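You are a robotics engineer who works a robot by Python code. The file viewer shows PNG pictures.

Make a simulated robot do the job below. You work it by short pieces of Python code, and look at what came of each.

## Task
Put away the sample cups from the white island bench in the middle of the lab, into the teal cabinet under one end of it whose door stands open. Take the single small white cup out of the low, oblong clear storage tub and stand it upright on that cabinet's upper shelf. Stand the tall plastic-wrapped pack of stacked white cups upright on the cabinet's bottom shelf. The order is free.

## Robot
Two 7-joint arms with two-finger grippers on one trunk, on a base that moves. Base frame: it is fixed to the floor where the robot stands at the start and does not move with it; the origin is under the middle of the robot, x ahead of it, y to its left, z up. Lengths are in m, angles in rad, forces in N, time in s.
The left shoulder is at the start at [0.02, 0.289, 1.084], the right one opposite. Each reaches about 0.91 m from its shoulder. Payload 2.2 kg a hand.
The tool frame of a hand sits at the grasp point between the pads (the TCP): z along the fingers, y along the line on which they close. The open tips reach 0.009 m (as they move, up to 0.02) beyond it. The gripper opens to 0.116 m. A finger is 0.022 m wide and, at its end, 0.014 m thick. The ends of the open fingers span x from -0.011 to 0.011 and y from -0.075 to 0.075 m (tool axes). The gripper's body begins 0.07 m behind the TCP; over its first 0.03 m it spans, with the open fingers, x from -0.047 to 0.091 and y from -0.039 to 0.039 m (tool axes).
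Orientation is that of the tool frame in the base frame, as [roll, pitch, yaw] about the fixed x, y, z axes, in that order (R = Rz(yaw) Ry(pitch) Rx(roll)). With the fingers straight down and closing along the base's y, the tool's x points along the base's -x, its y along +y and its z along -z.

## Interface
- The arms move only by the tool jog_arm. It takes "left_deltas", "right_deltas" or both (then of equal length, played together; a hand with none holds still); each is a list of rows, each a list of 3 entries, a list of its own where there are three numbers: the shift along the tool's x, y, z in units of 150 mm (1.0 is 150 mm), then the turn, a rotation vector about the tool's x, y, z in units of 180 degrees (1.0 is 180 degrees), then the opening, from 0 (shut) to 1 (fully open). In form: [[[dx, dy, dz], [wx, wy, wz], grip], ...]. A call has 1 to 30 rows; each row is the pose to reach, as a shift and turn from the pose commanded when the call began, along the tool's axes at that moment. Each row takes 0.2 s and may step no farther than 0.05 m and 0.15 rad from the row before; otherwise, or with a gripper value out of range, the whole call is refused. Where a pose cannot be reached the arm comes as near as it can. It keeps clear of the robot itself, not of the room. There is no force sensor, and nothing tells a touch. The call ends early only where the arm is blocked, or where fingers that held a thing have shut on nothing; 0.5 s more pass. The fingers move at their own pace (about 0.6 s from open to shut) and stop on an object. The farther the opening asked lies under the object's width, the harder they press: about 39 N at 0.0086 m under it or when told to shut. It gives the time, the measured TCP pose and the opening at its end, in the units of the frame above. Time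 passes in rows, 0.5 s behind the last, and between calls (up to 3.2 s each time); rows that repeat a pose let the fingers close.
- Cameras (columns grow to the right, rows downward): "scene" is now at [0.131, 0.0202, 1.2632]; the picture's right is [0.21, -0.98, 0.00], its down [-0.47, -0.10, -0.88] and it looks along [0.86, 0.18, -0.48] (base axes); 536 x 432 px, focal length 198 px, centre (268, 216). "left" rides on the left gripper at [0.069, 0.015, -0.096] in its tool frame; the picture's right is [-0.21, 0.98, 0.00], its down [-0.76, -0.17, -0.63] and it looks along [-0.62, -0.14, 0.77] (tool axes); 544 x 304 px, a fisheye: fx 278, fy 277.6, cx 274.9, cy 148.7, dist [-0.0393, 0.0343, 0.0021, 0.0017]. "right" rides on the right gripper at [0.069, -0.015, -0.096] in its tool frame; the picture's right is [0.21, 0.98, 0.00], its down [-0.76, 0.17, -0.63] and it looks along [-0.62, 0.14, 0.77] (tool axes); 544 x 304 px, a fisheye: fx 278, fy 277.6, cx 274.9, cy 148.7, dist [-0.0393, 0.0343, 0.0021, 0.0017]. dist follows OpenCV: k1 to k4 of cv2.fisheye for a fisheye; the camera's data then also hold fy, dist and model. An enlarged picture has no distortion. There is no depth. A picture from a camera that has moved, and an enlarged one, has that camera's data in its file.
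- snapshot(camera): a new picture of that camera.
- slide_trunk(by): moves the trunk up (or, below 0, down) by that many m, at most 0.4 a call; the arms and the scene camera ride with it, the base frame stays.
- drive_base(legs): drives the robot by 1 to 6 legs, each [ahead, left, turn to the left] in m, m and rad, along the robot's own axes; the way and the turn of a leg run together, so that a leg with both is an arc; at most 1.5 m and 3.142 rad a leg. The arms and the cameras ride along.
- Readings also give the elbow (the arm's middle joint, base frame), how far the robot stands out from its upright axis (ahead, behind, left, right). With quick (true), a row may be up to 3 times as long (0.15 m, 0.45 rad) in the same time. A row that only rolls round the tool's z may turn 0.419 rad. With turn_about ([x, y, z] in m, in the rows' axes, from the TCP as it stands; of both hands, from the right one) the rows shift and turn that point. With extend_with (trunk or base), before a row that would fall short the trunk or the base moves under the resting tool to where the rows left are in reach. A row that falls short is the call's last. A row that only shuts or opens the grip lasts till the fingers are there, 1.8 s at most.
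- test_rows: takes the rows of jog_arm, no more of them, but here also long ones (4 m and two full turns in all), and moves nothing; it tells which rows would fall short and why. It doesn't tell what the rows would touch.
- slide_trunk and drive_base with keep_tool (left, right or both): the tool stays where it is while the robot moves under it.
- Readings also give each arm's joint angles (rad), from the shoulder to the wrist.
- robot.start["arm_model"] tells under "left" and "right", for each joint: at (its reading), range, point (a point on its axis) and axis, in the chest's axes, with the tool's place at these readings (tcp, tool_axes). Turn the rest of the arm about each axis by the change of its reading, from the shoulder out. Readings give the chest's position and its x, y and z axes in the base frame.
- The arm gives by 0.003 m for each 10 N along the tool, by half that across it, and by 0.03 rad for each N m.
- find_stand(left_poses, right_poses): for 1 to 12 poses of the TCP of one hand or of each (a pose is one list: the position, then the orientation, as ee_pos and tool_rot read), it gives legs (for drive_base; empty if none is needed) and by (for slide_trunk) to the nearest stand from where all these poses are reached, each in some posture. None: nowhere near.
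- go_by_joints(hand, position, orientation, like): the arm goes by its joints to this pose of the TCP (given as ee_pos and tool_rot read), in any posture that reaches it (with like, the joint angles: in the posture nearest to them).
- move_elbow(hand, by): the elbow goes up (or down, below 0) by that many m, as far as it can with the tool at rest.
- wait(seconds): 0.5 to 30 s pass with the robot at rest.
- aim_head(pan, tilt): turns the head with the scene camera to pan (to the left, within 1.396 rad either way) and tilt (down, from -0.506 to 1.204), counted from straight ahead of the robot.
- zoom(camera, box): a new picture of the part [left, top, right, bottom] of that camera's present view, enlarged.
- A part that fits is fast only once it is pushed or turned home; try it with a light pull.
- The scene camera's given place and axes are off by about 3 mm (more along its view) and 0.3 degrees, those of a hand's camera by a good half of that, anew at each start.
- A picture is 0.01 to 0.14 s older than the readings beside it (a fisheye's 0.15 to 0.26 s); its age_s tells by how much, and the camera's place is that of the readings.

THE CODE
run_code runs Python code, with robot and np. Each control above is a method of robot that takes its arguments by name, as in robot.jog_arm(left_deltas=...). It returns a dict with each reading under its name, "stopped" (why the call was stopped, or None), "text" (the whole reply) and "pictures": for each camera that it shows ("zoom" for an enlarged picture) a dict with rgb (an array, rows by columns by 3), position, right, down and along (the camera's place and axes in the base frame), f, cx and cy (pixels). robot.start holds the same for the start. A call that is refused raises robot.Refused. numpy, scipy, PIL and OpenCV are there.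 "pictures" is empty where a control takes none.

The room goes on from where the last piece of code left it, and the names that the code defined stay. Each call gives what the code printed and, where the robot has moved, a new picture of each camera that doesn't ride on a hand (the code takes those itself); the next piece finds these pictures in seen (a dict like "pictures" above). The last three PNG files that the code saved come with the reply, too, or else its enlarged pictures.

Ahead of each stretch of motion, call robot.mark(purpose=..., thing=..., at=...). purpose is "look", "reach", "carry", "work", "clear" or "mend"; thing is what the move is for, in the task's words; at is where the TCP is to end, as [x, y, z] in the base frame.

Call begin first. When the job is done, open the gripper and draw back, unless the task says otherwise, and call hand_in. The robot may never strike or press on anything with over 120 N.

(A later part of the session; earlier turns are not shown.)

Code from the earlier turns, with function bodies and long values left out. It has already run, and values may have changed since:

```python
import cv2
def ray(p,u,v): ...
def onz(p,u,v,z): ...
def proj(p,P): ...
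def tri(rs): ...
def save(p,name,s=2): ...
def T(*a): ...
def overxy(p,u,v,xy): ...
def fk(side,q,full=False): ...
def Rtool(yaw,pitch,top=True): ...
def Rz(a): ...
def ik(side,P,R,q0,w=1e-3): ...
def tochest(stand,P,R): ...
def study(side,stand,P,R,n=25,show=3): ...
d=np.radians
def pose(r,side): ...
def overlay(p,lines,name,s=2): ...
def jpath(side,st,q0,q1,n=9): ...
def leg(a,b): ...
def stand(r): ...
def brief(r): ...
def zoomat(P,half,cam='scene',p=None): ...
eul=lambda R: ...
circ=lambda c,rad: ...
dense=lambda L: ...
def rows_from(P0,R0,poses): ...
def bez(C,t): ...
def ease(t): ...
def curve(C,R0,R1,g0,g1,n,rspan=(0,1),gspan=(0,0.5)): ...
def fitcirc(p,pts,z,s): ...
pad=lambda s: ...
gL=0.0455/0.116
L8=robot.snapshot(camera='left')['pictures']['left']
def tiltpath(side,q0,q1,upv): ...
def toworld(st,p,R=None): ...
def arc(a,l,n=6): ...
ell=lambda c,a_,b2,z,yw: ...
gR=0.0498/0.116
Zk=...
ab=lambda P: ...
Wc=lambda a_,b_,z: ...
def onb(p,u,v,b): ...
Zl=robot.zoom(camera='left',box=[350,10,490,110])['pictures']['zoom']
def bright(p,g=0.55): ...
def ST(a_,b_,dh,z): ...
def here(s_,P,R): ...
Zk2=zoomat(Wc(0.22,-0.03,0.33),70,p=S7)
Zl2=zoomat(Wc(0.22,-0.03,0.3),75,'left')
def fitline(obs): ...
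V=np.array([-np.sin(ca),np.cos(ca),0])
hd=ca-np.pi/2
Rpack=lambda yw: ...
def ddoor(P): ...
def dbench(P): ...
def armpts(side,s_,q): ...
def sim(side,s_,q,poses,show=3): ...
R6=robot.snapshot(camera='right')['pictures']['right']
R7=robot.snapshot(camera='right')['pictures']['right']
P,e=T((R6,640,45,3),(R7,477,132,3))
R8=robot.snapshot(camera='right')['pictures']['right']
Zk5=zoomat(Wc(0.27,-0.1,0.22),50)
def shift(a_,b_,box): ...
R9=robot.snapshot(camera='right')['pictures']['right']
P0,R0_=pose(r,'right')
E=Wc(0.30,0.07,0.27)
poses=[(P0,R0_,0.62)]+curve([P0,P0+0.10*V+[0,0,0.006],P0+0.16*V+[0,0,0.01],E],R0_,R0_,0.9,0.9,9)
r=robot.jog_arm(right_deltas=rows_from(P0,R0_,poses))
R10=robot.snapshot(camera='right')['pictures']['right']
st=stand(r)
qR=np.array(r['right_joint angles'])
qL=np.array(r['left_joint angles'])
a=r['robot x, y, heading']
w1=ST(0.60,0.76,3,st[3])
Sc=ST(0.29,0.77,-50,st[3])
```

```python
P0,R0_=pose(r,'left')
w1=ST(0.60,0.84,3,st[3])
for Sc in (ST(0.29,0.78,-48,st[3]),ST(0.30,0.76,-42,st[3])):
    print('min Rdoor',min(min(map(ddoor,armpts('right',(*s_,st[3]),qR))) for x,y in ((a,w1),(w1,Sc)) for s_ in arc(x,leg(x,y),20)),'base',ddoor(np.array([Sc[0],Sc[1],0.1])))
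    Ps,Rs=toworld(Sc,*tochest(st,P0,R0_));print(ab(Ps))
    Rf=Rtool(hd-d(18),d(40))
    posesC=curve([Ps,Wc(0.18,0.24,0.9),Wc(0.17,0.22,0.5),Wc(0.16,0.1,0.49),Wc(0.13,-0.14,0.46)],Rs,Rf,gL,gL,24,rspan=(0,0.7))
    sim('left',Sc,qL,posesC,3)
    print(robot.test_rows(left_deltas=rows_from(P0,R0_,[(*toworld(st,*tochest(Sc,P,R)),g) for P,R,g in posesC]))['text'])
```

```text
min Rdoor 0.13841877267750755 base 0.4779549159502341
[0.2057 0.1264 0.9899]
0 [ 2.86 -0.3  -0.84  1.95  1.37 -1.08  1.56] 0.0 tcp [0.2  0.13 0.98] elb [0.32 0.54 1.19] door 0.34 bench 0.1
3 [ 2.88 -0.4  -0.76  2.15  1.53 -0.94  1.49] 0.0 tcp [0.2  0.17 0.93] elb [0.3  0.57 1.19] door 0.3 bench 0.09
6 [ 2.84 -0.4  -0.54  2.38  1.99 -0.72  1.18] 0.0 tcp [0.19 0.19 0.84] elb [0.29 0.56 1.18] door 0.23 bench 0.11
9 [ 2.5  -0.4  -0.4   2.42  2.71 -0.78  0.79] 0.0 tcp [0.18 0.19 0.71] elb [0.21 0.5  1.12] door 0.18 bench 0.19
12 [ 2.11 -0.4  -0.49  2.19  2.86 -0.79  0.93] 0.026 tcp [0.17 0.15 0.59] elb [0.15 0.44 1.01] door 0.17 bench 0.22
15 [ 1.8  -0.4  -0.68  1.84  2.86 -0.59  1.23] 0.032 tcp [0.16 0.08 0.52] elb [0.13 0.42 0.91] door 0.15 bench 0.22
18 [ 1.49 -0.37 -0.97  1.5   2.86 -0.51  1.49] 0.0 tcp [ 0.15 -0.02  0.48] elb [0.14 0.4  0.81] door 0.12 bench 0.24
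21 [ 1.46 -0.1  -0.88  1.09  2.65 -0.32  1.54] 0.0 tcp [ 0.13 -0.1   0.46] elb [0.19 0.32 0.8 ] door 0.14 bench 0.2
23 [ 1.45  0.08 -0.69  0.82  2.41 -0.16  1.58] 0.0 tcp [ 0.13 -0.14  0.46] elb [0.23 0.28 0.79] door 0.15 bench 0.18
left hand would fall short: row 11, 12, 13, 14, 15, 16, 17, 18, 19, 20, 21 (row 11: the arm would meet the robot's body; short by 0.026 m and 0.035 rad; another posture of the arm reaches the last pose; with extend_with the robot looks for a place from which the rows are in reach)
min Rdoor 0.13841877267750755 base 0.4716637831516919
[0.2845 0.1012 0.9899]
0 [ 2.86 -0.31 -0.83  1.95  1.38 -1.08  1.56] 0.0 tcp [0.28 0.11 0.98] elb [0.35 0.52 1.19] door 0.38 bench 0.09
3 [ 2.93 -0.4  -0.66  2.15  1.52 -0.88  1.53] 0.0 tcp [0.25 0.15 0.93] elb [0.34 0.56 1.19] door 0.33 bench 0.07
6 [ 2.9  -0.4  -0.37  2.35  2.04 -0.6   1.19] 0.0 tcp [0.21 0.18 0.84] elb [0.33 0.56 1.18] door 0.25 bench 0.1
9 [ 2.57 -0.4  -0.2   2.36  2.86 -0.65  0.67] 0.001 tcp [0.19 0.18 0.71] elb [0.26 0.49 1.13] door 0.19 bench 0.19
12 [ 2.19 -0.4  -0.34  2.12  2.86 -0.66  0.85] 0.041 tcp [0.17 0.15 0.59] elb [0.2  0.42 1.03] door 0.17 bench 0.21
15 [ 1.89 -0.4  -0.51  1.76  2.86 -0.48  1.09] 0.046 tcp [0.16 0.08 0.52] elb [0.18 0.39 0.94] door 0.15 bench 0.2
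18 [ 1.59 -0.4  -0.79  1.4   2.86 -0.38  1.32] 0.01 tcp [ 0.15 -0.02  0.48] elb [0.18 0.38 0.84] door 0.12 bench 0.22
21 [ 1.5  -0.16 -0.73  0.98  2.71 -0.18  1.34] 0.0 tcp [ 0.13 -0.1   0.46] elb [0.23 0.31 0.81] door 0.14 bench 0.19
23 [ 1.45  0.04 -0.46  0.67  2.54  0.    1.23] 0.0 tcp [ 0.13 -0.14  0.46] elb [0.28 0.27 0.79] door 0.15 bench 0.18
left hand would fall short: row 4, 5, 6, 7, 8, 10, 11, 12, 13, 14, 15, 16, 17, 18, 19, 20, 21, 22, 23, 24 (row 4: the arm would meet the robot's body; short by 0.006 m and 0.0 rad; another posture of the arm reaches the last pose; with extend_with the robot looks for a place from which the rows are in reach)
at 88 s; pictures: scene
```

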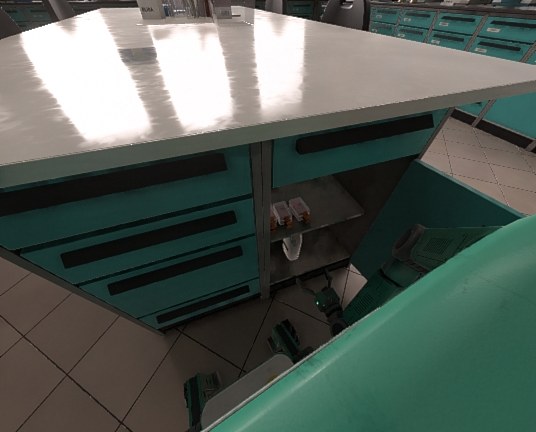

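```python
for Sc,fy in ((ST(0.33,0.80,-65,st[3]),25),(ST(0.33,0.82,-75,st[3]),25),(ST(0.29,0.80,-60,st[3]),25)):
    print('min Rdoor',min(min(map(ddoor,armpts('right',(*s_,st[3]),qR))) for x,y in ((a,w1),(w1,Sc)) for s_ in arc(x,leg(x,y),20)),'base',ddoor(np.array([Sc[0],Sc[1],0.1])))
    Ps,Rs=toworld(Sc,*tochest(st,P0,R0_));print(ab(Ps))
    Rf=Rtool(hd-d(fy),d(40))
    posesC=curve([Ps,Wc(0.22,0.18,0.92),Wc(0.24,0.14,0.5),Wc(0.20,0.08,0.49),Wc(0.13,-0.14,0.46)],Rs,Rf,gL,gL,24,rspan=(0,0.8))
    sim('left',Sc,qL,posesC,3)
    print(robot.test_rows(left_deltas=rows_from(P0,R0_,[(*toworld(st,*tochest(Sc,P,R)),g) for P,R,g in posesC]))['text'])
```

```text
min Rdoor 0.13841877267750755 base 0.5207541803886242
[0.0583 0.1996 0.9899]
0 [ 2.86 -0.28 -0.86  1.95  1.35 -1.09  1.55] 0.0 tcp [0.07 0.2  0.98] elb [0.29 0.55 1.2 ] door 0.28 bench 0.14
3 [ 2.88 -0.26 -0.9   2.12  1.43 -1.    1.4 ] 0.0 tcp [0.12 0.19 0.94] elb [0.3  0.55 1.2 ] door 0.26 bench 0.11
6 [ 2.79 -0.16 -0.93  2.34  1.73 -0.9   1.04] 0.0 tcp [0.17 0.17 0.84] elb [0.29 0.5  1.19] door 0.22 bench 0.09
9 [ 2.45  0.02 -0.88  2.42  2.27 -1.04  0.64] 0.0 tcp [0.2  0.15 0.71] elb [0.22 0.4  1.13] door 0.2 bench 0.14
12 [ 2.1   0.17 -0.71  2.27  2.67 -1.1   0.57] 0.0 tcp [0.21 0.11 0.59] elb [0.18 0.32 1.02] door 0.2 bench 0.18
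15 [ 1.69 -0.02 -0.82  1.98  2.86 -1.02  1.05] 0.004 tcp [0.19 0.04 0.52] elb [0.11 0.36 0.88] door 0.18 bench 0.21
18 [ 1.32 -0.11 -1.15  1.64  2.86 -0.84  1.61] 0.001 tcp [ 0.17 -0.03  0.48] elb [0.11 0.39 0.76] door 0.15 bench 0.24
21 [ 1.3   0.08 -1.14  1.28  2.74 -0.67  1.7 ] 0.0 tcp [ 0.14 -0.1   0.46] elb [0.14 0.33 0.75] door 0.15 bench 0.22
23 [ 1.29  0.19 -1.12  1.07  2.64 -0.57  1.78] 0.0 tcp [ 0.13 -0.14  0.46] elb [0.17 0.3  0.75] door 0.16 bench 0.21
left hand would fall short: row 16, 17, 18, 19 (row 16: joint 5 at its end (1 is at the shoulder); short by 0.012 m and 0.035 rad; another posture of the arm reaches the last pose; with extend_with the robot looks for a place from which the rows are in reach)
min Rdoor 0.13841877267750755 base 0.5345181356024794
[-0.0419  0.2759  0.9899]
0 [ 2.87 -0.27 -0.87  1.96  1.35 -1.09  1.54] 0.0 tcp [-0.02  0.27  0.98] elb [0.25 0.58 1.2 ] door 0.27 bench 0.2
3 [ 2.92 -0.22 -0.97  2.16  1.37 -1.01  1.36] 0.0 tcp [0.05 0.24 0.94] elb [0.28 0.57 1.21] door 0.24 bench 0.16
6 [ 2.89 -0.04 -1.08  2.37  1.6  -0.89  0.95] 0.0 tcp [0.13 0.2  0.84] elb [0.28 0.5  1.21] door 0.2 bench 0.12
9 [ 2.63  0.28 -1.09  2.44  2.11 -1.    0.47] 0.0 tcp [0.19 0.16 0.71] elb [0.24 0.37 1.15] door 0.19 bench 0.14
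12 [ 2.33  0.56 -0.87  2.28  2.53 -1.08  0.31] 0.0 tcp [0.2  0.11 0.59] elb [0.22 0.27 1.05] door 0.2 bench 0.16
15 [ 2.1   0.68 -0.63  2.02  2.83 -0.95  0.32] 0.0 tcp [0.19 0.05 0.52] elb [0.21 0.24 0.98] door 0.17 bench 0.13
18 [ 1.56  0.31 -0.84  1.69  2.86 -0.86  1.15] 0.001 tcp [ 0.17 -0.03  0.48] elb [0.09 0.32 0.84] door 0.15 bench 0.2
21 [ 1.5   0.45 -0.82  1.34  2.74 -0.67  1.24] 0.0 tcp [ 0.14 -0.1   0.46] elb [0.12 0.28 0.82] door 0.15 bench 0.17
23 [ 1.46  0.53 -0.78  1.14  2.65 -0.56  1.32] 0.0 tcp [ 0.13 -0.14  0.46] elb [0.15 0.26 0.8 ] door 0.16 bench 0.17
left hand would fall short: row 17, 18 (row 17: joint 5 at its end (1 is at the shoulder); short by 0.004 m and 0.017 rad; another posture of the arm reaches the last pose; with extend_with the robot looks for a place from which the rows are in reach)
min Rdoor 0.13841877267750755 base 0.49209560842532796
[0.0716 0.1782 0.9899]
0 [ 2.86 -0.28 -0.86  1.95  1.35 -1.09  1.55] 0.0 tcp [0.08 0.18 0.98] elb [0.27 0.55 1.2 ] door 0.29 bench 0.13
3 [ 2.88 -0.27 -0.89  2.12  1.43 -1.    1.4 ] 0.0 tcp [0.13 0.18 0.94] elb [0.28 0.55 1.2 ] door 0.26 bench 0.1
6 [ 2.79 -0.17 -0.91  2.33  1.74 -0.91  1.04] 0.0 tcp [0.17 0.17 0.84] elb [0.27 0.5  1.19] door 0.22 bench 0.09
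9 [ 2.45 -0.   -0.86  2.41  2.26 -1.04  0.65] 0.0 tcp [0.2  0.14 0.71] elb [0.21 0.4  1.13] door 0.2 bench 0.14
12 [ 2.1   0.13 -0.69  2.26  2.66 -1.11  0.57] 0.0 tcp [0.21 0.1  0.59] elb [0.17 0.32 1.02] door 0.2 bench 0.18
15 [ 1.77  0.03 -0.72  1.97  2.86 -1.    0.88] 0.001 tcp [0.19 0.04 0.52] elb [0.12 0.33 0.91] door 0.18 bench 0.19
18 [ 1.42 -0.09 -1.03  1.64  2.86 -0.84  1.42] 0.0 tcp [ 0.17 -0.03  0.48] elb [0.1  0.37 0.79] door 0.15 bench 0.23
21 [ 1.39  0.08 -1.02  1.27  2.73 -0.65  1.52] 0.0 tcp [ 0.14 -0.1   0.46] elb [0.14 0.32 0.78] door 0.15 bench 0.2
23 [ 1.36  0.18 -0.99  1.05  2.62 -0.54  1.61] 0.0 tcp [ 0.13 -0.14  0.46] elb [0.16 0.29 0.77] door 0.16 bench 0.19
left hand would fall short: row 17, 18 (row 17: joint 5 at its end (1 is at the shoulder); short by 0.028 m and 0.052 rad; another posture of the arm reaches the last pose; with extend_with the robot looks for a place from which the rows are in reach)
at 88 s; pictures: scene
```

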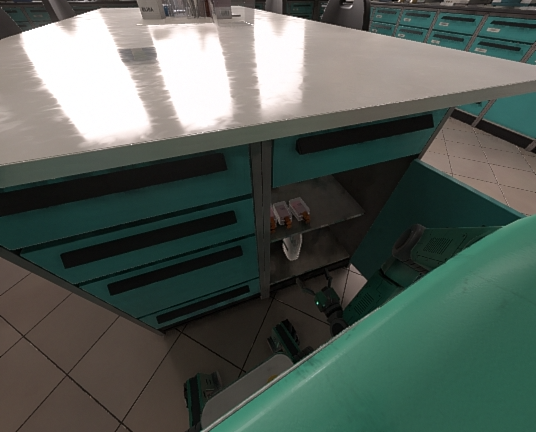

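```python
def cuppath(Ps,Rs,fy,n=22):
    return curve([Ps,Wc(0.21,0.19,0.92),Wc(0.25,0.13,0.5),Wc(0.21,0.06,0.49),Wc(0.12,-0.14,0.463)],Rs,Rtool(hd-d(fy),d(40)),gL,gL,n,rspan=(0,1.0))
for Sc,fy in ((ST(0.30,0.82,-66,st[3]),30),(ST(0.30,0.83,-72,st[3]),30),(ST(0.28,0.81,-62,st[3]),33)):
    print('min Rdoor',min(min(map(ddoor,armpts('right',(*s_,st[3]),qR))) for x,y in ((w1,Sc),) for s_ in arc(x,leg(x,y),20)),'base',min(ddoor(np.array([s_[0],s_[1],0.1])) for s_ in arc(w1,leg(w1,Sc),20)))
    Ps,Rs=toworld(Sc,*tochest(st,P0,R0_));print(ab(Ps))
    posesC=cuppath(Ps,Rs,fy)
    sim('left',Sc,qL,posesC,3)
    print(robot.test_rows(left_deltas=rows_from(P0,R0_,[(*toworld(st,*tochest(Sc,P,R)),g) for P,R,g in posesC]))['text'])
```

```text
min Rdoor 0.20359937998792657 base 0.5134500931320961
[0.0178 0.2245 0.9899]
0 [ 2.87 -0.27 -0.87  1.95  1.35 -1.09  1.54] 0.0 tcp [0.03 0.22 0.98] elb [0.26 0.57 1.2 ] door 0.27 bench 0.16
3 [ 2.89 -0.21 -0.93  2.14  1.4  -1.01  1.33] 0.0 tcp [0.1  0.21 0.93] elb [0.28 0.55 1.21] door 0.24 bench 0.12
6 [ 2.79  0.   -0.99  2.33  1.69 -0.92  0.87] 0.0 tcp [0.16 0.18 0.82] elb [0.28 0.47 1.2 ] door 0.2 bench 0.11
9 [ 2.48  0.32 -0.93  2.31  2.13 -1.04  0.43] 0.0 tcp [0.2  0.13 0.67] elb [0.25 0.33 1.11] door 0.2 bench 0.15
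12 [ 2.16  0.54 -0.71  2.07  2.42 -1.04  0.35] 0.0 tcp [0.21 0.08 0.56] elb [0.24 0.25 1.01] door 0.19 bench 0.13
15 [ 1.95  0.61 -0.53  1.74  2.58 -0.86  0.43] 0.0 tcp [ 0.18 -0.    0.5 ] elb [0.23 0.23 0.94] door 0.16 bench 0.12
18 [ 1.79  0.64 -0.41  1.38  2.62 -0.59  0.56] 0.0 tcp [ 0.15 -0.08  0.47] elb [0.23 0.22 0.89] door 0.15 bench 0.11
21 [ 1.64  0.7  -0.26  1.02  2.52 -0.35  0.7 ] 0.0 tcp [ 0.12 -0.14  0.46] elb [0.24 0.22 0.85] door 0.15 bench 0.11
every row is in reach
min Rdoor 0.21057719705291394 base 0.5207541803886239
[-0.0429  0.2672  0.9899]
0 [ 2.87 -0.27 -0.87  1.96  1.34 -1.09  1.53] 0.0 tcp [-0.02  0.26  0.98] elb [0.24 0.58 1.2 ] door 0.27 bench 0.19
3 [ 2.92 -0.19 -0.98  2.16  1.36 -1.02  1.3 ] 0.0 tcp [0.06 0.23 0.93] elb [0.26 0.56 1.21] door 0.23 bench 0.15
6 [ 2.87  0.08 -1.1   2.34  1.59 -0.91  0.82] 0.0 tcp [0.15 0.19 0.82] elb [0.28 0.46 1.2 ] door 0.19 bench 0.12
9 [ 2.64  0.49 -1.08  2.31  2.01 -0.98  0.35] 0.0 tcp [0.2  0.14 0.67] elb [0.28 0.32 1.12] door 0.19 bench 0.14
12 [ 2.39  0.79 -0.85  2.07  2.3  -0.96  0.2 ] 0.0 tcp [0.2  0.08 0.56] elb [0.28 0.23 1.02] door 0.19 bench 0.12
15 [ 2.16  0.91 -0.58  1.76  2.49 -0.78  0.22] 0.0 tcp [0.18 0.   0.5 ] elb [0.28 0.21 0.95] door 0.16 bench 0.1
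18 [ 1.93  0.93 -0.34  1.4   2.59 -0.55  0.31] 0.0 tcp [ 0.15 -0.08  0.47] elb [0.27 0.2  0.91] door 0.15 bench 0.09
21 [ 1.71  0.94 -0.14  1.07  2.56 -0.33  0.44] 0.0 tcp [ 0.12 -0.14  0.46] elb [0.26 0.2  0.86] door 0.15 bench 0.1
every row is in reach
min Rdoor 0.19316357071691156 base 0.4924937810560447
[0.0401 0.1962 0.9899]
0 [ 2.86 -0.27 -0.86  1.95  1.35 -1.09  1.54] 0.0 tcp [0.05 0.2  0.98] elb [0.26 0.56 1.2 ] door 0.28 bench 0.14
3 [ 2.89 -0.23 -0.91  2.14  1.41 -1.02  1.34] 0.0 tcp [0.11 0.19 0.93] elb [0.27 0.55 1.2 ] door 0.25 bench 0.11
6 [ 2.78 -0.03 -0.95  2.34  1.71 -0.94  0.87] 0.0 tcp [0.17 0.17 0.82] elb [0.27 0.47 1.19] door 0.2 bench 0.1
9 [ 2.44  0.27 -0.88  2.32  2.15 -1.06  0.45] 0.0 tcp [0.2  0.13 0.67] elb [0.24 0.33 1.11] door 0.2 bench 0.15
12 [ 2.12  0.46 -0.68  2.08  2.42 -1.06  0.37] 0.0 tcp [0.21 0.07 0.56] elb [0.23 0.25 1.01] door 0.19 bench 0.13
15 [ 1.92  0.53 -0.52  1.75  2.55 -0.89  0.46] 0.0 tcp [ 0.18 -0.    0.5 ] elb [0.23 0.23 0.94] door 0.16 bench 0.12
18 [ 1.77  0.57 -0.42  1.38  2.56 -0.63  0.61] 0.0 tcp [ 0.15 -0.08  0.47] elb [0.23 0.22 0.89] door 0.15 bench 0.11
21 [ 1.63  0.63 -0.28  1.03  2.42 -0.4   0.79] 0.0 tcp [ 0.12 -0.14  0.46] elb [0.24 0.21 0.85] door 0.16 bench 0.11
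every row is in reach
at 88 s; pictures: scene
```

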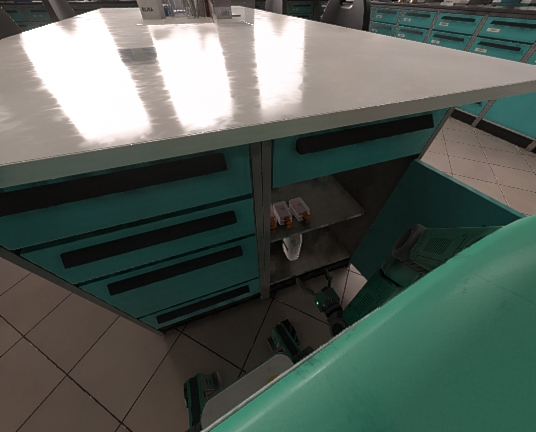

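```python
Sc=ST(0.29,0.835,-65,st[3]);a=r['robot x, y, heading']
CT=Wc(0.125,-0.13,0.455)
robot.mark(purpose='carry',thing='small white cup',at=CT.tolist())
r=robot.drive_base(legs=[leg(a,w1),leg(w1,Sc)]);print(r['stopped'],r.get('cut short'),Sc)
r=robot.aim_head(pan=0.55,tilt=0.6);brief(r)
st=stand(r);qL=np.array(r['left_joint angles']);P0,R0_=pose(r,'left');print(ab(P0))
def ddraw(P):
    x=ab(P);return min(np.hypot(max(0,x[1]),max(0,0.71-x[2])),np.hypot(x[1]-0.03,max(0,abs(x[2]-0.81)-0.02)))
def cuppath(Ps,Rs,fy,n=22):
    return curve([Ps,Wc(0.21,0.20,0.92),Wc(0.25,0.14,0.5),Wc(0.21,0.06,0.485),CT+[0,0,0.008]],Rs,Rtool(hd-d(fy),d(40)),gL,gL,n,rspan=(0,1.0))
for fy in (20,24,28):
    posesC=cuppath(P0,R0_,fy);q=qL.copy();m=[]
    for P,R,_ in posesC:
        q,e=ik('left',*tochest(st,P,R),q,w=3e-3);X=armpts('left',st,q);m.append([dbench(X[5]),min(map(ddraw,X[:12])),min(map(ddoor,X))])
    print(fy,np.min(m,0),np.round(q,2),ab(X[5]),robot.test_rows(left_deltas=rows_from(P0,R0_,posesC))['text'])
L11=robot.snapshot(camera='left')['pictures']['left'];save(L11,'l.png');print(shift(L8,L11,(200,60,360,200)))
```

```text
None None (np.float64(1.2633675261833701), np.float64(1.6085066974759183), np.float64(-2.837032699116783), 0.8584)
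{'stopped': None, 't': 95.1, 'left_ee_pos': [0.9283, 1.0467, 0.9906], 'left_tool_rot': [3.141, -0.874, -3.082], 'left_grip_width': 0.0479, 'left_joint angles': [2.859, -0.283, -0.848, 1.913, 1.351, -1.101, 1.566], 'left_elbow': [1.2028, 1.3635, 1.1945], 'right_ee_pos': [0.859, 1.8415, 0.2678], 'right_tool_rot': [-3.116, -1.399, -3.006], 'right_grip_width': 0.1025, 'right_joint angles': [0.511, 0.679, 1.021, 1.463, -0.925, 1.674, 2.546], 'right_elbow': [0.9684, 2.0298, 0.5922], 'trunk travel left (down, up)': [-0.003, 0.487], 'robot x, y, heading': [1.2693, 1.6088, -2.824], 'stands out': [0.532, 0.298, 0.519, 0.58], 'chest position': [1.2658, 1.6079, 0.8599], 'head pan, tilt': [0.55, 0.6]}
[0.0317 0.234  0.9906]
20 [0.1697 0.0926 0.1411] [ 1.59  0.57 -0.36  0.98  2.83 -0.25  0.69] [0.2188 0.2517 0.8381] every row is in reach
24 [0.1618 0.0889 0.1464] [ 1.6   0.62 -0.31  0.98  2.68 -0.28  0.71] [0.2321 0.2441 0.8408] every row is in reach
28 [0.1555 0.0853 0.1466] [ 1.6   0.66 -0.26  0.97  2.53 -0.31  0.76] [0.2445 0.2379 0.8416] every row is in reach
((-0.46945712121541305, 0.6892947504360336), 0.5110129213995404)
at 95 s; pictures: scene, l.png
```

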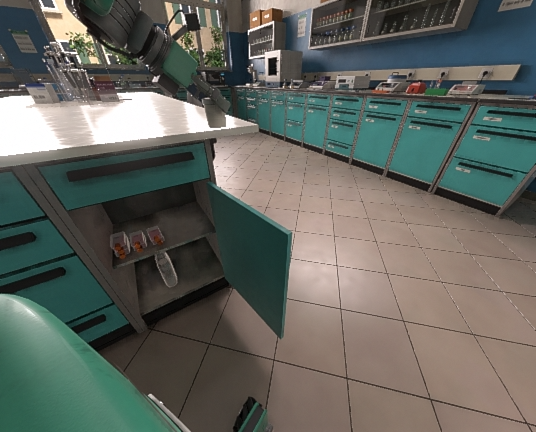

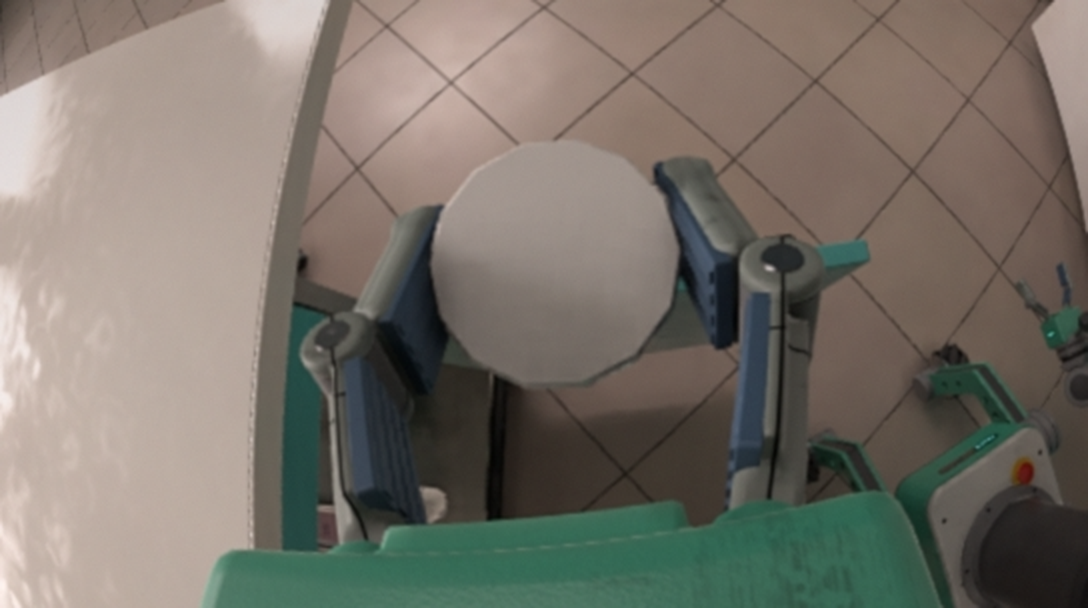

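```python
Zcup=zoomat(P0,40)
overlay(Zcup,[(circ(P0+[0,0,0.006],0.0265),'red'),(circ(P0-[0,0,0.053],0.022),'red')],'z2.png')
Zk6=zoomat(Wc(0.22,-0.05,0.35),75)
M=Wc(0.195,0.035,0.505);Rf=Rtool(hd-d(26),d(40))
posesC=curve([P0,Wc(0.19,0.22,0.92),Wc(0.26,0.19,0.56),M],R0_,Rtool(hd-d(36),d(40)),gL,gL,19)
q=sim('left',st,qL,posesC,3)
pts=[np.array([x,y,z]) for x,z in ((0.091,-0.07),(0.091,-0.125),(0,0.02),(0.05,-0.21)) for y in (-0.045,0.045)]
print('hand clear',min(min(dbench(P+R@x),ddraw(P+R@x),ddoor(P+R@x)) for P,R,_ in posesC for x in pts))
nxt=curve([M,Wc(0.15,-0.08,0.475),CT+[0,0,0.006]],posesC[-1][1],Rf,gL,gL,7)
t=robot.test_rows(left_deltas=rows_from(P0,R0_,posesC+nxt))['text'];print(t)
ok=min(min(dbench(P+R@x),ddraw(P+R@x),ddoor(P+R@x)) for P,R,_ in posesC for x in pts)>0.04
if 'every row is in reach' in t and ok:
    r=robot.jog_arm(left_deltas=rows_from(P0,R0_,posesC));brief(r);print(ab(np.array(r['left_ee_pos'])),ab(np.array(r['left_elbow'])))
    L12=robot.snapshot(camera='left')['pictures']['left']
    overlay(bright(L12,0.7),[(dense([Wc(0.008,-0.062,0.403),Wc(0.45,-0.062,0.403)]),'red')],'l.png',3)
overlay(bright(Zk6,0.7),[([Wc(0.008,-0.062,0.403),Wc(0.45,-0.062,0.403)],'red')],'z1.png',2)
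```

```text
0 [ 2.86 -0.28 -0.86  1.95  1.35 -1.09  1.54] 0.0 tcp [0.04 0.23 0.99] elb [0.26 0.59 1.2 ] door 0.28 bench 0.17
3 [ 2.89 -0.26 -0.91  2.13  1.41 -1.01  1.39] 0.0 tcp [0.1  0.23 0.94] elb [0.28 0.58 1.2 ] door 0.26 bench 0.15
6 [ 2.83 -0.13 -0.96  2.35  1.66 -0.92  1.01] 0.0 tcp [0.16 0.21 0.85] elb [0.28 0.53 1.2 ] door 0.22 bench 0.13
9 [ 2.54  0.13 -0.95  2.43  2.12 -1.04  0.54] 0.0 tcp [0.2  0.18 0.72] elb [0.24 0.41 1.15] door 0.21 bench 0.16
12 [ 2.21  0.37 -0.78  2.26  2.46 -1.13  0.4 ] 0.0 tcp [0.22 0.13 0.6 ] elb [0.22 0.31 1.04] door 0.22 bench 0.18
15 [ 2.01  0.46 -0.63  2.01  2.63 -1.03  0.43] 0.0 tcp [0.21 0.08 0.53] elb [0.21 0.28 0.97] door 0.2 bench 0.16
18 [ 1.93  0.49 -0.57  1.84  2.7  -0.91  0.48] 0.0 tcp [0.2  0.04 0.5 ] elb [0.21 0.27 0.95] door 0.18 bench 0.15
hand clear 0.06633568193799902
every row is in reach
{'stopped': None, 't': 100.1, 'left_ee_pos': [1.063, 0.8262, 0.5032], 'left_tool_rot': [-3.141, -0.868, -2.337], 'left_grip_width': 0.0479, 'left_joint angles': [1.934, 0.469, -0.572, 1.838, 2.693, -0.908, 0.501], 'left_elbow': [1.1055, 1.0641, 0.9459], 'right_ee_pos': [0.8591, 1.8411, 0.2684], 'right_tool_rot': [-3.126, -1.397, -2.995], 'right_grip_width': 0.1025, 'right_joint angles': [0.51, 0.677, 1.021, 1.461, -0.927, 1.674, 2.548], 'right_elbow': [0.9683, 2.0307, 0.5909], "left joints allow a turn about the tool's z of": [4.363, -3.316], 'trunk travel left (down, up)': [-0.003, 0.487], 'robot x, y, heading': [1.2693, 1.6088, -2.824], 'stands out': [0.478, 0.299, 0.72, 0.579], 'chest position': [1.2656, 1.6068, 0.859], 'head pan, tilt': [0.55, 0.6]}
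[0.1942 0.0331 0.5032] [0.205  0.2746 0.9459]
at 100 s; pictures: scene, z2.png, l.png, z1.png
```

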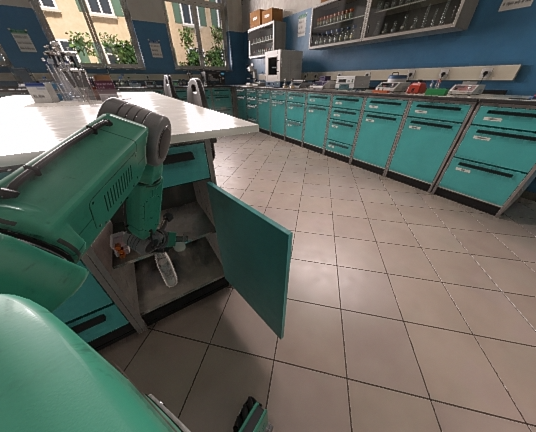

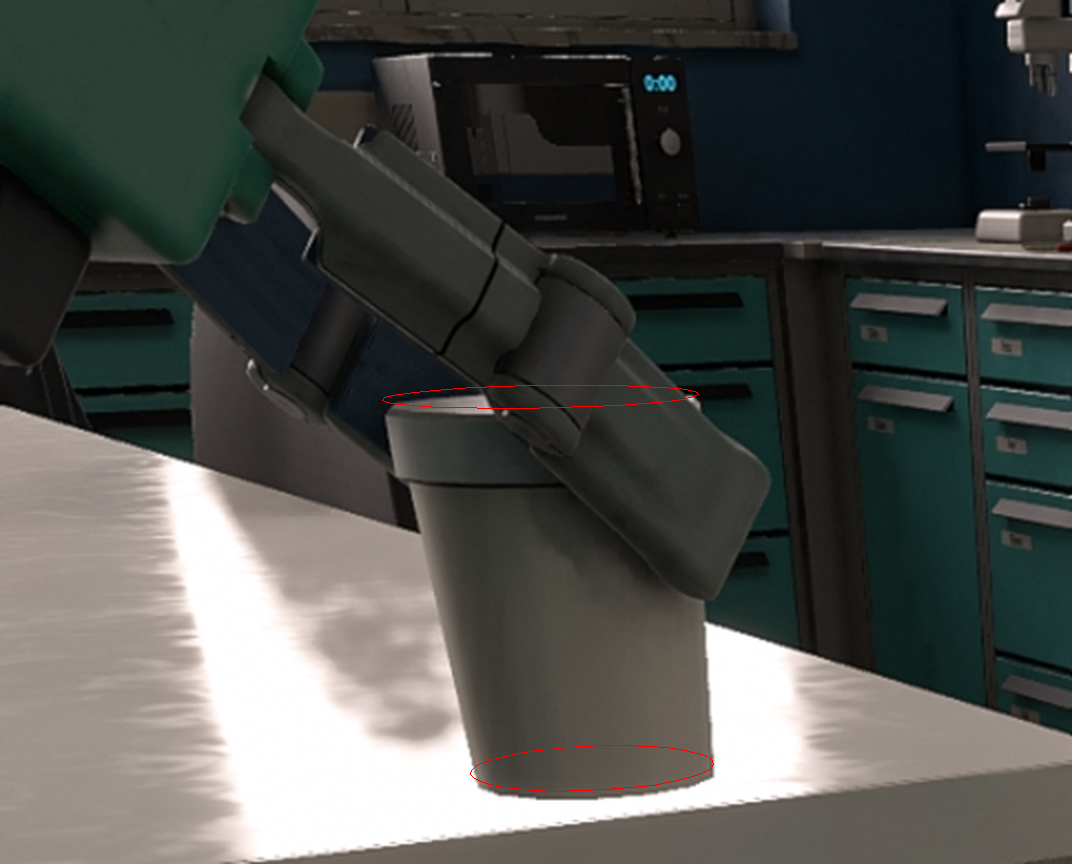

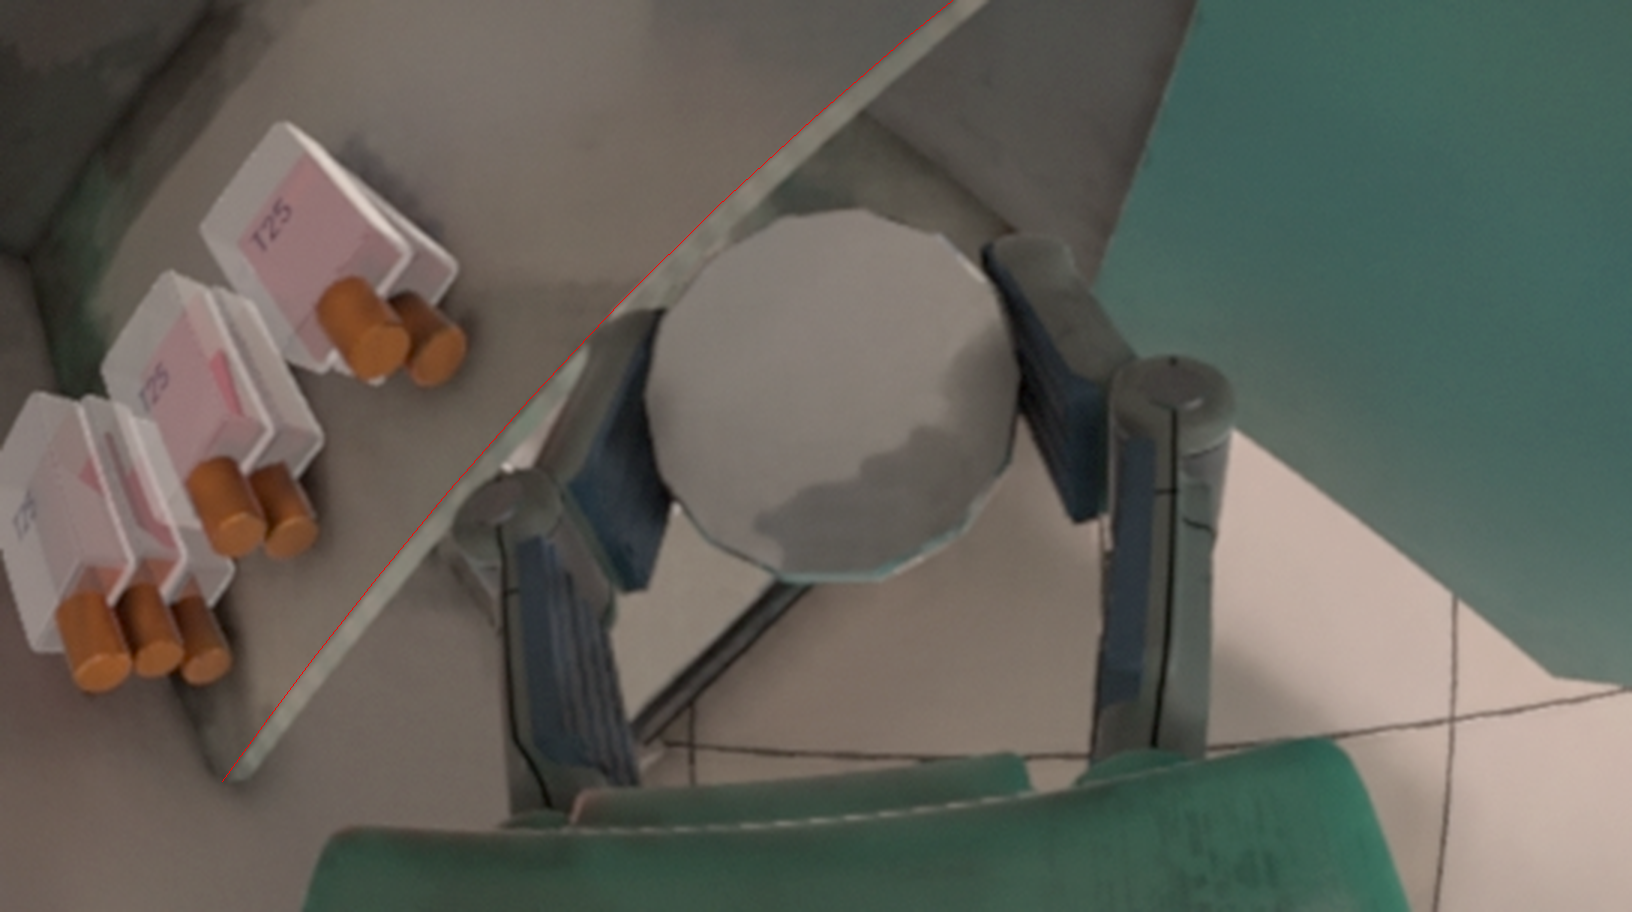

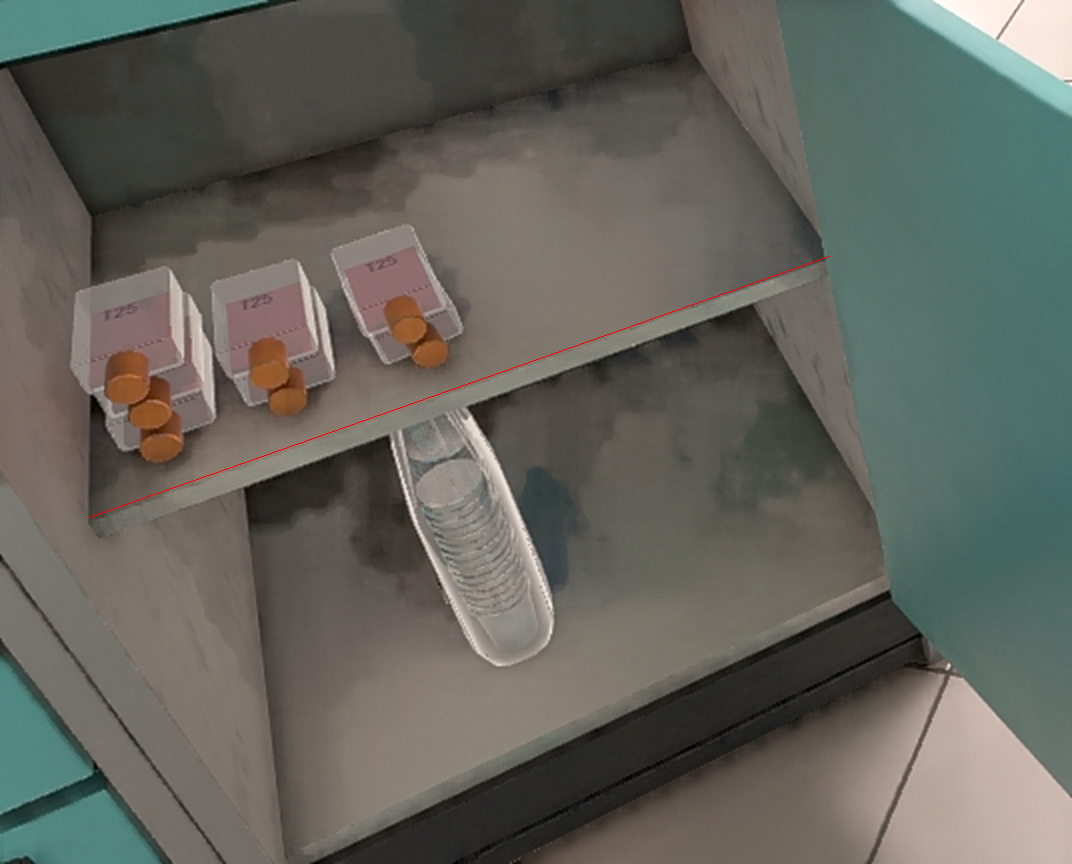

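```python
print('upper top',fitline([(Zk,267,443,2),(Zk,724,336,2),(Zk2,241,579,3),(Zk2,990,446,3),(Zl2,240,512,2),(Zl2,800,225,2),(Zl,140,681,2),(Zl,560,470,2),(Zk6,91,521,2),(Zk6,824,260,2),(L12,228,777,3),(L12,955,2,3),(L12,620,305,3)]))
P,e=T((Zk6,90,521,2),(L12,226,778,3));print(ab(P),e)
P,e=T((Zk6,92,215,2),(L12,27,258,3));print(ab(P),e)
st=stand(r);qL=np.array(r['left_joint angles']);P0,R0_=pose(r,'left')
CT=Wc(0.125,-0.135,0.455)
nxt=curve([P0,Wc(0.15,-0.07,0.475),CT+[0,0,0.018],CT+[0,0,0.004]],R0_,Rf,gL,gL,8)
q=sim('left',st,qL,nxt,2);X=armpts('left',st,q);print(min(map(ddraw,X[:12])),dbench(X[5]))
t=robot.test_rows(left_deltas=rows_from(P0,R0_,nxt))['text'];print(t)
if 'every row is in reach' in t and min(map(ddraw,X[:12]))>0.075:
    robot.mark(purpose='carry',thing='small white cup',at=CT.tolist())
    r=robot.jog_arm(left_deltas=rows_from(P0,R0_,nxt));brief(r);print(ab(np.array(r['left_ee_pos'])),ab(np.array(r['left_elbow'])))
    L13=robot.snapshot(camera='left')['pictures']['left'];save(bright(L13,0.7),'l.png',3)
    Zk7=zoomat(CT,45);save(bright(Zk7,0.7),'z1.png')
```

```text
upper top (array([-0.0636,  0.3998]), np.float64(-7.481971040015409), array([ 0.0001,  0.001 , -0.0015,  0.    ,  0.0011,  0.0008, -0.0005,
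       -0.0023,  0.0002, -0.0003,  0.0003,  0.0011,  0.    ]))
[ 0.4512 -0.0637  0.3994] [0.0001 0.0001]
[ 0.4511 -0.4128  0.4008] [0.0015 0.0015]
0 [ 1.9   0.49 -0.55  1.74  2.68 -0.84  0.53] 0.0 tcp [0.18 0.01 0.5 ] elb [0.21 0.27 0.94] door 0.16 bench 0.14
2 [ 1.8   0.55 -0.48  1.42  2.64 -0.62  0.64] 0.0 tcp [ 0.16 -0.06  0.48] elb [0.22 0.25 0.9 ] door 0.15 bench 0.13
4 [ 1.67  0.62 -0.36  1.1   2.55 -0.41  0.77] 0.0 tcp [ 0.13 -0.11  0.47] elb [0.23 0.24 0.86] door 0.15 bench 0.13
6 [ 1.59  0.64 -0.3   0.95  2.53 -0.3   0.82] 0.0 tcp [ 0.13 -0.13  0.46] elb [0.24 0.24 0.84] door 0.15 bench 0.14
7 [ 1.57  0.63 -0.3   0.93  2.55 -0.29  0.83] 0.0 tcp [ 0.13 -0.14  0.46] elb [0.24 0.24 0.83] door 0.15 bench 0.14
0.0885663222939149 0.16175637694891162
every row is in reach
{'stopped': None, 't': 102.0, 'left_ee_pos': [0.9697, 0.6683, 0.4584], 'left_tool_rot': [3.134, -0.875, -2.147], 'left_grip_width': 0.0479, 'left_joint angles': [1.585, 0.618, -0.311, 0.944, 2.576, -0.3, 0.813], 'left_elbow': [1.1322, 1.026, 0.8338], 'right_ee_pos': [0.8591, 1.8411, 0.2684], 'right_tool_rot': [-3.126, -1.397, -2.995], 'right_grip_width': 0.1025, 'right_joint angles': [0.51, 0.679, 1.021, 1.463, -0.927, 1.676, 2.546], 'right_elbow': [0.9673, 2.0353, 0.5909], "left joints allow a turn about the tool's z of": [5.411, -2.793], 'trunk travel left (down, up)': [-0.003, 0.487], 'robot x, y, heading': [1.2693, 1.6088, -2.824], 'stands out': [0.619, 0.299, 0.841, 0.579], 'chest position': [1.2667, 1.6057, 0.8588], 'head pan, tilt': [0.55, 0.6]}
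[ 0.1224 -0.1356  0.4584] [0.2365 0.2403 0.8338]
at 102 s; pictures: scene, l.png, z1.png
```

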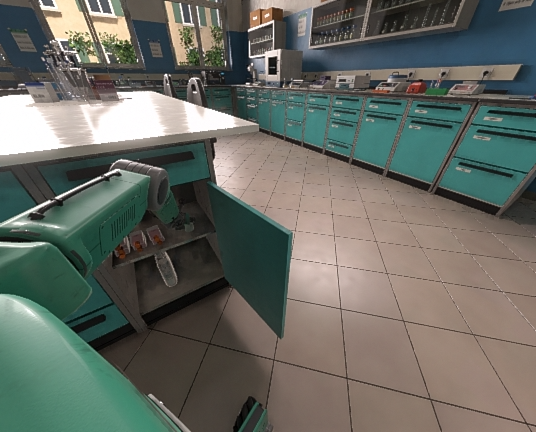

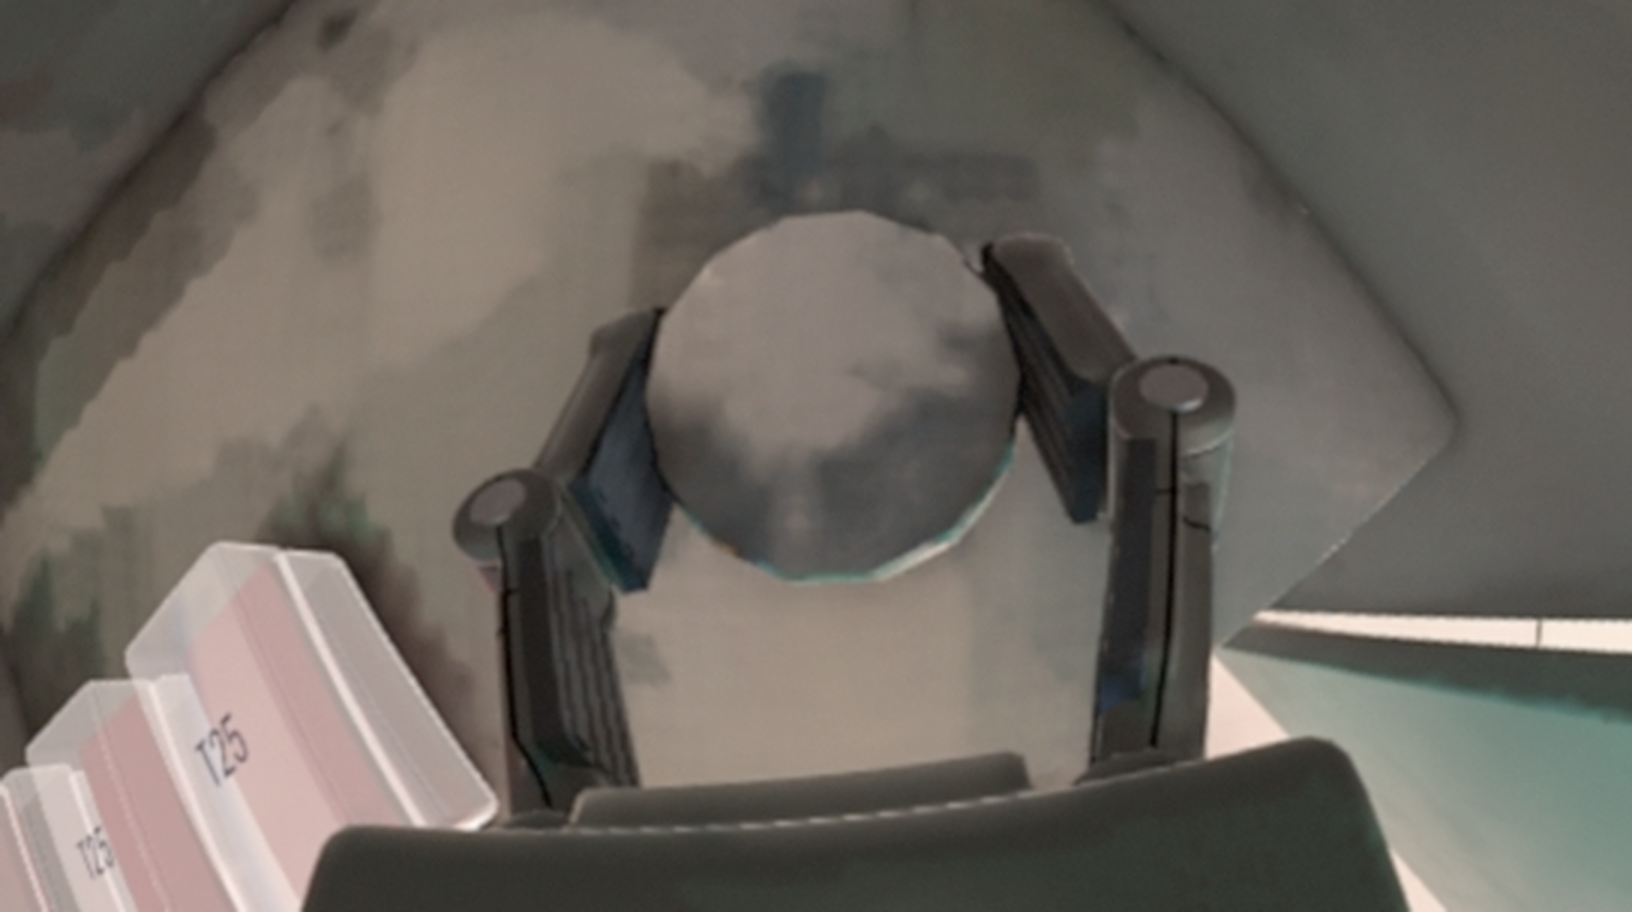

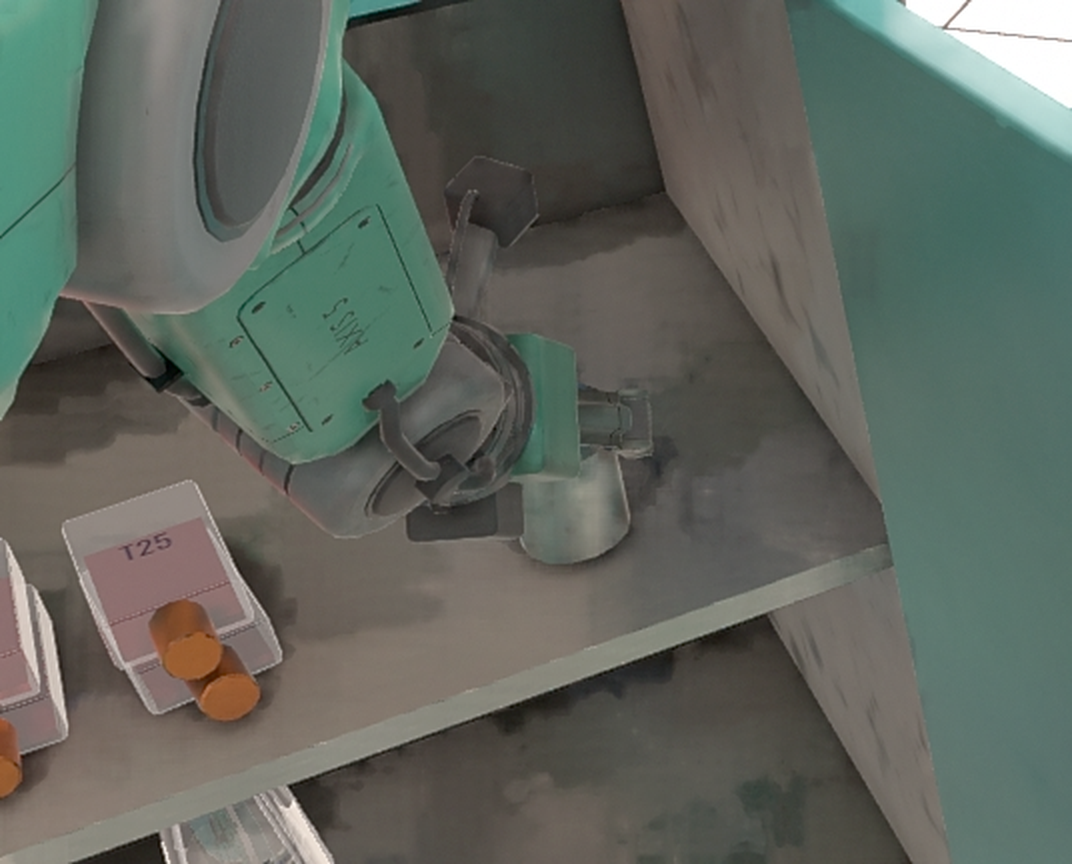

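```python
P0,R0_=pose(r,'left')
r=robot.jog_arm(left_deltas=rows_from(P0,R0_,[(P0-[0,0,0.003],R0_,gL),(P0-[0,0,0.0057],R0_,gL)]));print(r['stopped'],ab(np.array(r['left_ee_pos'])),r['left_tool_rot'],r['left_grip_width'])
L14=robot.snapshot(camera='left')['pictures']['left'];save(bright(L14,0.7),'l.png',2)
Zk8=zoomat(CT,45);save(bright(Zk8,0.7),'z1.png')
```

```text
None [ 0.1243 -0.1363  0.4553] [3.14, -0.877, -2.15] 0.0479
at 103 s; pictures: scene, l.png, z1.png
```

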